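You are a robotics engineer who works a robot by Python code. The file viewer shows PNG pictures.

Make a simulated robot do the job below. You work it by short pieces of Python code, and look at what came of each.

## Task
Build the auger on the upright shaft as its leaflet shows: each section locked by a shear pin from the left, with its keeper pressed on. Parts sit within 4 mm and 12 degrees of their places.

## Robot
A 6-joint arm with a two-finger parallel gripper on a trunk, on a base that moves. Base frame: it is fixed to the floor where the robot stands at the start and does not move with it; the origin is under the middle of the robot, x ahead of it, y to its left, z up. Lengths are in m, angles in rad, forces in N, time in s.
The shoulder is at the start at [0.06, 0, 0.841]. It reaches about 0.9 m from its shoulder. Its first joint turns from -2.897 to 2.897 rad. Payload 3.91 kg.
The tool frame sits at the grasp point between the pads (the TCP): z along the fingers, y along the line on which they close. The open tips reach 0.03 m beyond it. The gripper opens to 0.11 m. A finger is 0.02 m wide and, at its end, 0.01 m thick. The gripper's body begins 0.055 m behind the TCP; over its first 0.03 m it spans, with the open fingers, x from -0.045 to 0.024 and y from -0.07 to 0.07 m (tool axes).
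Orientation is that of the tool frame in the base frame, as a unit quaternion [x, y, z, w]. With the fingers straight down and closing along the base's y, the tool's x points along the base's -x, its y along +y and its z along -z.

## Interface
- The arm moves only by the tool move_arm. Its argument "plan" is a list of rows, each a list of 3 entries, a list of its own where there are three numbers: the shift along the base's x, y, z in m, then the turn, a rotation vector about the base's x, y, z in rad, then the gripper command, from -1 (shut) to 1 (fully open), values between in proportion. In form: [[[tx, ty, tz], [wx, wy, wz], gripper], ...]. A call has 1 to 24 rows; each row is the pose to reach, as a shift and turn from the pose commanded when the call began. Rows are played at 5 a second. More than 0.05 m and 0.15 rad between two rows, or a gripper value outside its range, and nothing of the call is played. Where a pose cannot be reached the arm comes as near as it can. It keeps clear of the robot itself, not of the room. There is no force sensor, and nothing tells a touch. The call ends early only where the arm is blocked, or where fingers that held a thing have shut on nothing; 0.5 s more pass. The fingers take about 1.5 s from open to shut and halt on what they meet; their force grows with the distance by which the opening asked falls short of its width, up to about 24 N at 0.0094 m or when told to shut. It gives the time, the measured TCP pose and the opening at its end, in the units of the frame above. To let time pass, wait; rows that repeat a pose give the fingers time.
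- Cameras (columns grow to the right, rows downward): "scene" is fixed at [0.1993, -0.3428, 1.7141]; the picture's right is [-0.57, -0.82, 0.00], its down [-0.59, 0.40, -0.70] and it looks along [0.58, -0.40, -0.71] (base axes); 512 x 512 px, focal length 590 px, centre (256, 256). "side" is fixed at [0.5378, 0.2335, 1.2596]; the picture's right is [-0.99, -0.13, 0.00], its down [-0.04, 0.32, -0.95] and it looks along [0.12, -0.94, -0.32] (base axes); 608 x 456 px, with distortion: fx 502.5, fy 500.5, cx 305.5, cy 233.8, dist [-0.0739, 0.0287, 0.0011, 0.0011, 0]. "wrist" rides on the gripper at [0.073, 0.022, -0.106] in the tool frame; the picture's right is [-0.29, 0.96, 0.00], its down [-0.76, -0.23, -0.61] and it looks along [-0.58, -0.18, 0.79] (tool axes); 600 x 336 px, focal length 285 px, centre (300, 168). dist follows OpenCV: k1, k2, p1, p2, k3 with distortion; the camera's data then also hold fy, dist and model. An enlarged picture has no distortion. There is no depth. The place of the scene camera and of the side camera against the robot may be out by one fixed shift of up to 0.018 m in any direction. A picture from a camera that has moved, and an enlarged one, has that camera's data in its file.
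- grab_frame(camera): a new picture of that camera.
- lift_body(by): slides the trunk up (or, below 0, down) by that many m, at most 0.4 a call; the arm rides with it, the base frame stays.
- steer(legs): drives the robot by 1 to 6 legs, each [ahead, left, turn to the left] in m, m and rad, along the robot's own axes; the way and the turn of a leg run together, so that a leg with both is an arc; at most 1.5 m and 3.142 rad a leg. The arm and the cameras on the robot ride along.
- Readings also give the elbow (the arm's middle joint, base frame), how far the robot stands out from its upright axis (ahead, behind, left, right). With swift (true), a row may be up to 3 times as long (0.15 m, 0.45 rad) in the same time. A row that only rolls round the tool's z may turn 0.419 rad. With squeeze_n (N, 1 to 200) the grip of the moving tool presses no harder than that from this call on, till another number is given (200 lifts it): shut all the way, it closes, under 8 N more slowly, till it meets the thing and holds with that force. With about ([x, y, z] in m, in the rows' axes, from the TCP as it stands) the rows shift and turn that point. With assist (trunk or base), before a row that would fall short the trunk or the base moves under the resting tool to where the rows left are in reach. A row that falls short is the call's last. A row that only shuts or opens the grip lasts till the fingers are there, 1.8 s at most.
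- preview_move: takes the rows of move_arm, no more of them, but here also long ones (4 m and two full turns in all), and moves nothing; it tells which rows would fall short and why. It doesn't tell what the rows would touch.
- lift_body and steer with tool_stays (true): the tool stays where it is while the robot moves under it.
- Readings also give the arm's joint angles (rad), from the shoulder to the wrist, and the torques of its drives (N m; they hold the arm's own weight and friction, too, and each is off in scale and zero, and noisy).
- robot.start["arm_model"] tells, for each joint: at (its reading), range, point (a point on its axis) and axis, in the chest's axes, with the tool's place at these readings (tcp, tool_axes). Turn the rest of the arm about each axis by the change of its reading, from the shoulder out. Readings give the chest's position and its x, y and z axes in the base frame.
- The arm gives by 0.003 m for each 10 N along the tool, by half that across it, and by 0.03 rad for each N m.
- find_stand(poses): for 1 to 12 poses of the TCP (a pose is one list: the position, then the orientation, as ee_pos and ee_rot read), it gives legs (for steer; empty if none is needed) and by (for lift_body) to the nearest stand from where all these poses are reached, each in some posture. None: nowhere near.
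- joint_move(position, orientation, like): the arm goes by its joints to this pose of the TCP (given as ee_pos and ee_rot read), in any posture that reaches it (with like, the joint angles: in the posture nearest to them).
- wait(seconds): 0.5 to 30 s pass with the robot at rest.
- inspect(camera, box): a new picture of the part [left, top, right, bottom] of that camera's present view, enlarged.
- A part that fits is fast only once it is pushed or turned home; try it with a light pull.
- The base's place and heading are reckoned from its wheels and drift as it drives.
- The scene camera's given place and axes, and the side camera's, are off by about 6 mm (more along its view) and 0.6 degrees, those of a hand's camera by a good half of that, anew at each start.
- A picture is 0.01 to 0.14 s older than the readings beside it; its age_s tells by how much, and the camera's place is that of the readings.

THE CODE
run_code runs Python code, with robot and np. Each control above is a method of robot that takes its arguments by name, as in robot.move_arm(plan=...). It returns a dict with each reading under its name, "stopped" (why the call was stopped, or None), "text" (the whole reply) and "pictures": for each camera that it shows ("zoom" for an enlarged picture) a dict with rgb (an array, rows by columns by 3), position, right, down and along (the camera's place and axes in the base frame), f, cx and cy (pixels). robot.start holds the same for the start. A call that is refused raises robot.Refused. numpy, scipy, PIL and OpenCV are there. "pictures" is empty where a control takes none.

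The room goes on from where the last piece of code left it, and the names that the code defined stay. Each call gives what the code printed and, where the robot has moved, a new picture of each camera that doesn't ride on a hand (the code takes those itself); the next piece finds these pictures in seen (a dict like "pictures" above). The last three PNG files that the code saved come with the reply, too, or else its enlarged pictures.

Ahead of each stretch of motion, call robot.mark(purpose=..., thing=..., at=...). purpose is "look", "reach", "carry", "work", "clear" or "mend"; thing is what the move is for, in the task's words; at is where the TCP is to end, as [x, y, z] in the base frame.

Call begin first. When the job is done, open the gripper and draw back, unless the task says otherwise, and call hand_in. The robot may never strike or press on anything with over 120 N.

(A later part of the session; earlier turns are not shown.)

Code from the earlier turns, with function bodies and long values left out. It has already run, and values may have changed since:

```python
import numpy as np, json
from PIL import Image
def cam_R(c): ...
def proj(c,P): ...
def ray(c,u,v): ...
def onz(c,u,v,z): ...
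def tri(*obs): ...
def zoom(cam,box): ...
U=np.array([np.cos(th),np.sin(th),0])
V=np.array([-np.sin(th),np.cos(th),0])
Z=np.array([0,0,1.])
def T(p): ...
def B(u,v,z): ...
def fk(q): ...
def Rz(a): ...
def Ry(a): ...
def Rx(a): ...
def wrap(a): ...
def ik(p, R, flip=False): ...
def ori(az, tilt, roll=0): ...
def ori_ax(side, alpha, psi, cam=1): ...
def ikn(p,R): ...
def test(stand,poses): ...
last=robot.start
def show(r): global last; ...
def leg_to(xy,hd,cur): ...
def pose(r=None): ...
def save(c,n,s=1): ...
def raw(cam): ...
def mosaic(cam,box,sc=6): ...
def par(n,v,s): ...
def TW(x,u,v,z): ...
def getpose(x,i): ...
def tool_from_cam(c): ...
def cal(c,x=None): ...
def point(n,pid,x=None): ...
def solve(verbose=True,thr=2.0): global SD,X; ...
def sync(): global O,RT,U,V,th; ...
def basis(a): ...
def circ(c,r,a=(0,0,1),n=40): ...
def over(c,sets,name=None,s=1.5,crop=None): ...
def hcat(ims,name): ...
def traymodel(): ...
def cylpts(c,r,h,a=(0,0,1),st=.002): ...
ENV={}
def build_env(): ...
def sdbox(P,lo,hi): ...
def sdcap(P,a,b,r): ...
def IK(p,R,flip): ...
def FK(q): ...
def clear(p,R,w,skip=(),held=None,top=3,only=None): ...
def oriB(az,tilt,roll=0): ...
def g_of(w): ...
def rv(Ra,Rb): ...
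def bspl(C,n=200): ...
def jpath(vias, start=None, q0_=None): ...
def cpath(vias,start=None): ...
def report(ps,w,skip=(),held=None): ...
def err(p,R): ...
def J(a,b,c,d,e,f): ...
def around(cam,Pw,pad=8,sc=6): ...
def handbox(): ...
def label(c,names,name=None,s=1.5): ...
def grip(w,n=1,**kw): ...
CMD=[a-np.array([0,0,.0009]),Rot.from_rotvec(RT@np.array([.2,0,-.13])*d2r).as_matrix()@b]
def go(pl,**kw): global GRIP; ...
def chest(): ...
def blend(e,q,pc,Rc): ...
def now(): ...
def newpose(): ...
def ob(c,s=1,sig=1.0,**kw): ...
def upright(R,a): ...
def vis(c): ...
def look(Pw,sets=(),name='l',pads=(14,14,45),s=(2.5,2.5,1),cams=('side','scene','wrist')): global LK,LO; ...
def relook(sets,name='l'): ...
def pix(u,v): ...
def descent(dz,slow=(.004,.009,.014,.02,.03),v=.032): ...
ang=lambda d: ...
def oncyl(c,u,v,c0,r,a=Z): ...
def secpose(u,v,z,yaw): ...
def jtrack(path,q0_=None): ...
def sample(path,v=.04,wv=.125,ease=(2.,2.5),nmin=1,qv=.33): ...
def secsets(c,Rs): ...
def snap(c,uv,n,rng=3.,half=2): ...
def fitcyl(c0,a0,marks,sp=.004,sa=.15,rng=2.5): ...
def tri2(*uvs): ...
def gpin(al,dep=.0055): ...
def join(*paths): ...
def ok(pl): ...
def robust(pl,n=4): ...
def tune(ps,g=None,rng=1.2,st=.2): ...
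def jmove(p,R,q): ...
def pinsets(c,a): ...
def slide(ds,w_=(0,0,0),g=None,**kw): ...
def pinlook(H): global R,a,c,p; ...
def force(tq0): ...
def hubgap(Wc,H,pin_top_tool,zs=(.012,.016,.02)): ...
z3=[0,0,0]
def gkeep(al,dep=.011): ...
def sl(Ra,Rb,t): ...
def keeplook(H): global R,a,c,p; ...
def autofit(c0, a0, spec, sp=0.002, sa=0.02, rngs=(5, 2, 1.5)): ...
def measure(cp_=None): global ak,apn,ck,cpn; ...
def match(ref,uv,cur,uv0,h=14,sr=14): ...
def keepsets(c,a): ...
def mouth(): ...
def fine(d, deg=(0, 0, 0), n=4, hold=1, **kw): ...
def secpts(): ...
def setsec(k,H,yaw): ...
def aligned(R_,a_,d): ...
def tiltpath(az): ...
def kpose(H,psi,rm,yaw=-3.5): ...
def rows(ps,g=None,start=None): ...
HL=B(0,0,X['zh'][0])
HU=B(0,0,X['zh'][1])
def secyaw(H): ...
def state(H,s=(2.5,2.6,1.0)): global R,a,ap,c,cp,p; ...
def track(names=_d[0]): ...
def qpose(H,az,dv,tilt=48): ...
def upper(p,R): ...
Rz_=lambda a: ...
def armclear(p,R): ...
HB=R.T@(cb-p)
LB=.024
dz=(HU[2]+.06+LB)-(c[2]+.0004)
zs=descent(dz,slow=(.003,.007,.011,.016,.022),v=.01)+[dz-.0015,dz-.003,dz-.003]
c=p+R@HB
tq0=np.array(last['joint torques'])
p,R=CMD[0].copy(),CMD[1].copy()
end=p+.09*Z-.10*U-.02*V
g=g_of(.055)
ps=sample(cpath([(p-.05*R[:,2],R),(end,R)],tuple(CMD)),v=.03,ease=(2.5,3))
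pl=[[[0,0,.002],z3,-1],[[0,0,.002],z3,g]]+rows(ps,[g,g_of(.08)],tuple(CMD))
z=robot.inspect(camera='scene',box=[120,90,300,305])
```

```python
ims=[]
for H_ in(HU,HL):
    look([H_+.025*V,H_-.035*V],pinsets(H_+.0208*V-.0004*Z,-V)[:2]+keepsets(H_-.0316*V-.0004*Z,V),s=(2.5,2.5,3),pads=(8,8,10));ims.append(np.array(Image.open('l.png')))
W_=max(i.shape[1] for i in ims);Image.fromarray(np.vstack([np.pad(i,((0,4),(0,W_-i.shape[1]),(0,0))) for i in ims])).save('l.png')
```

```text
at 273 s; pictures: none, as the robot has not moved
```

```python
im=Image.open('l.png');print(im.size);im.thumbnail((1700,1300));im.save('m.png')
```

```text
(2070, 1364)
at 273 s; pictures: m.png
```

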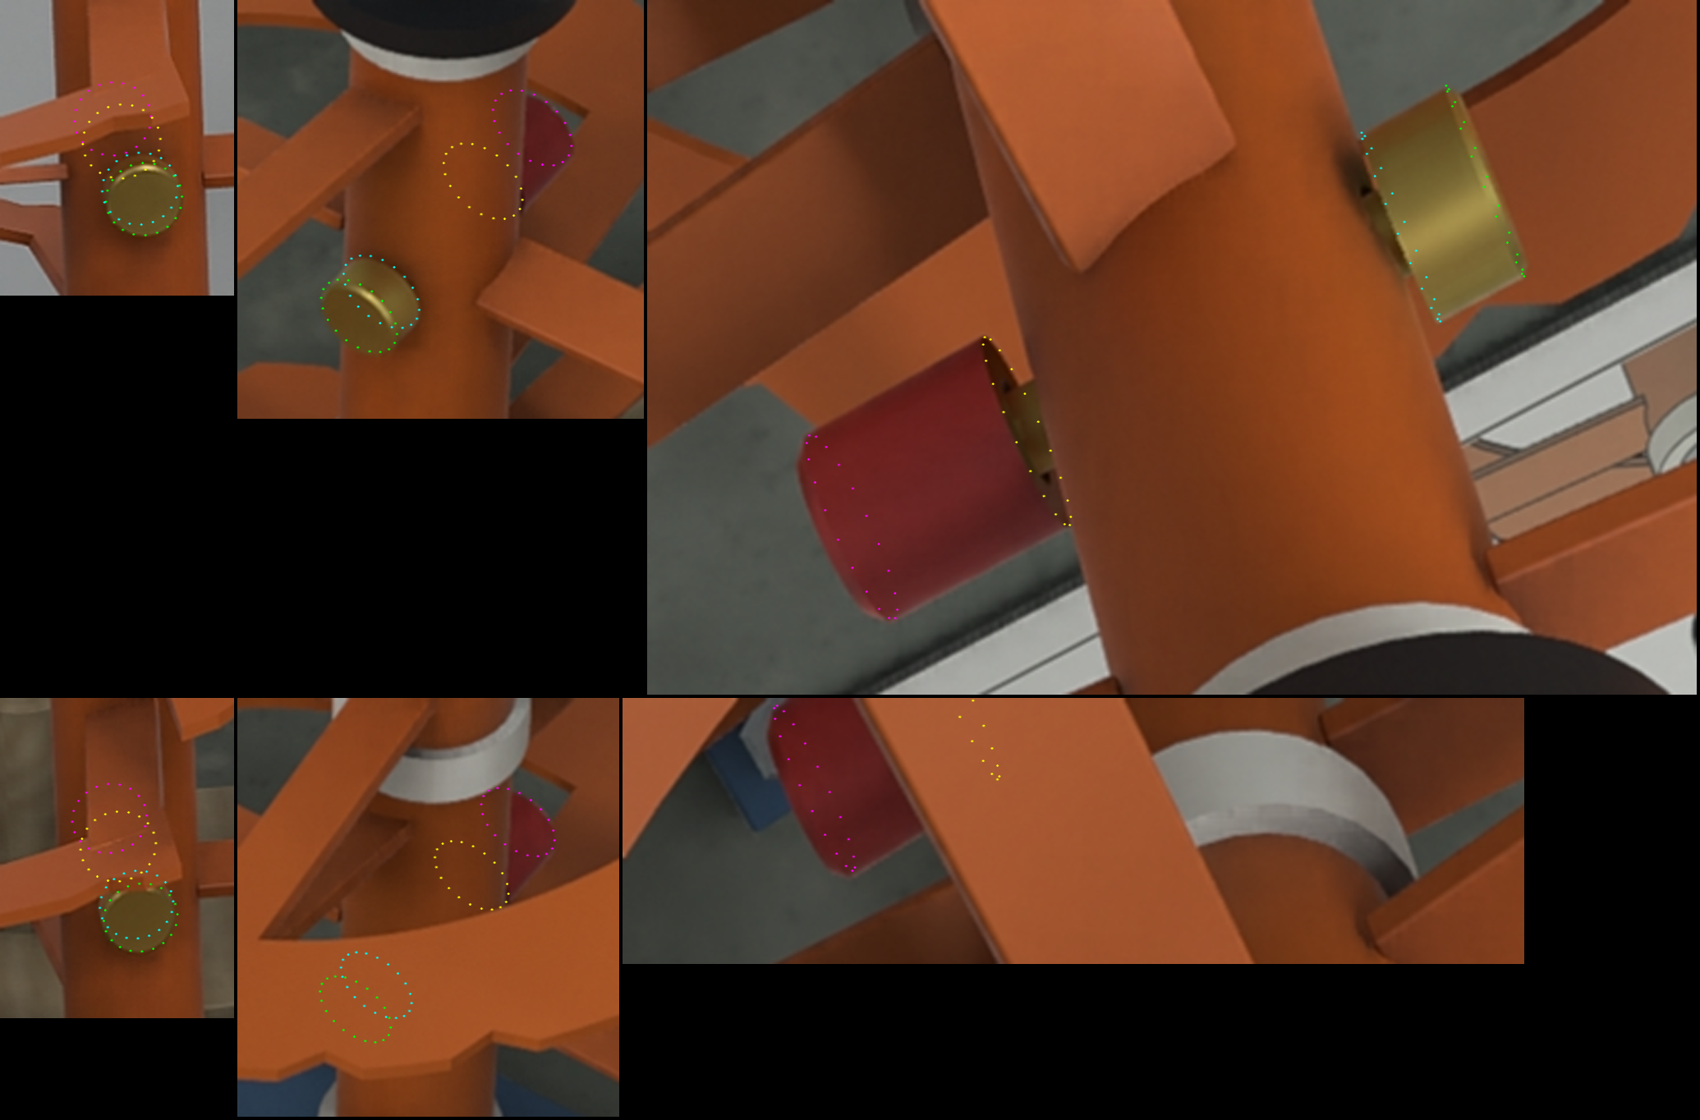

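Request:
hand_in()

```text
Handed in.
```

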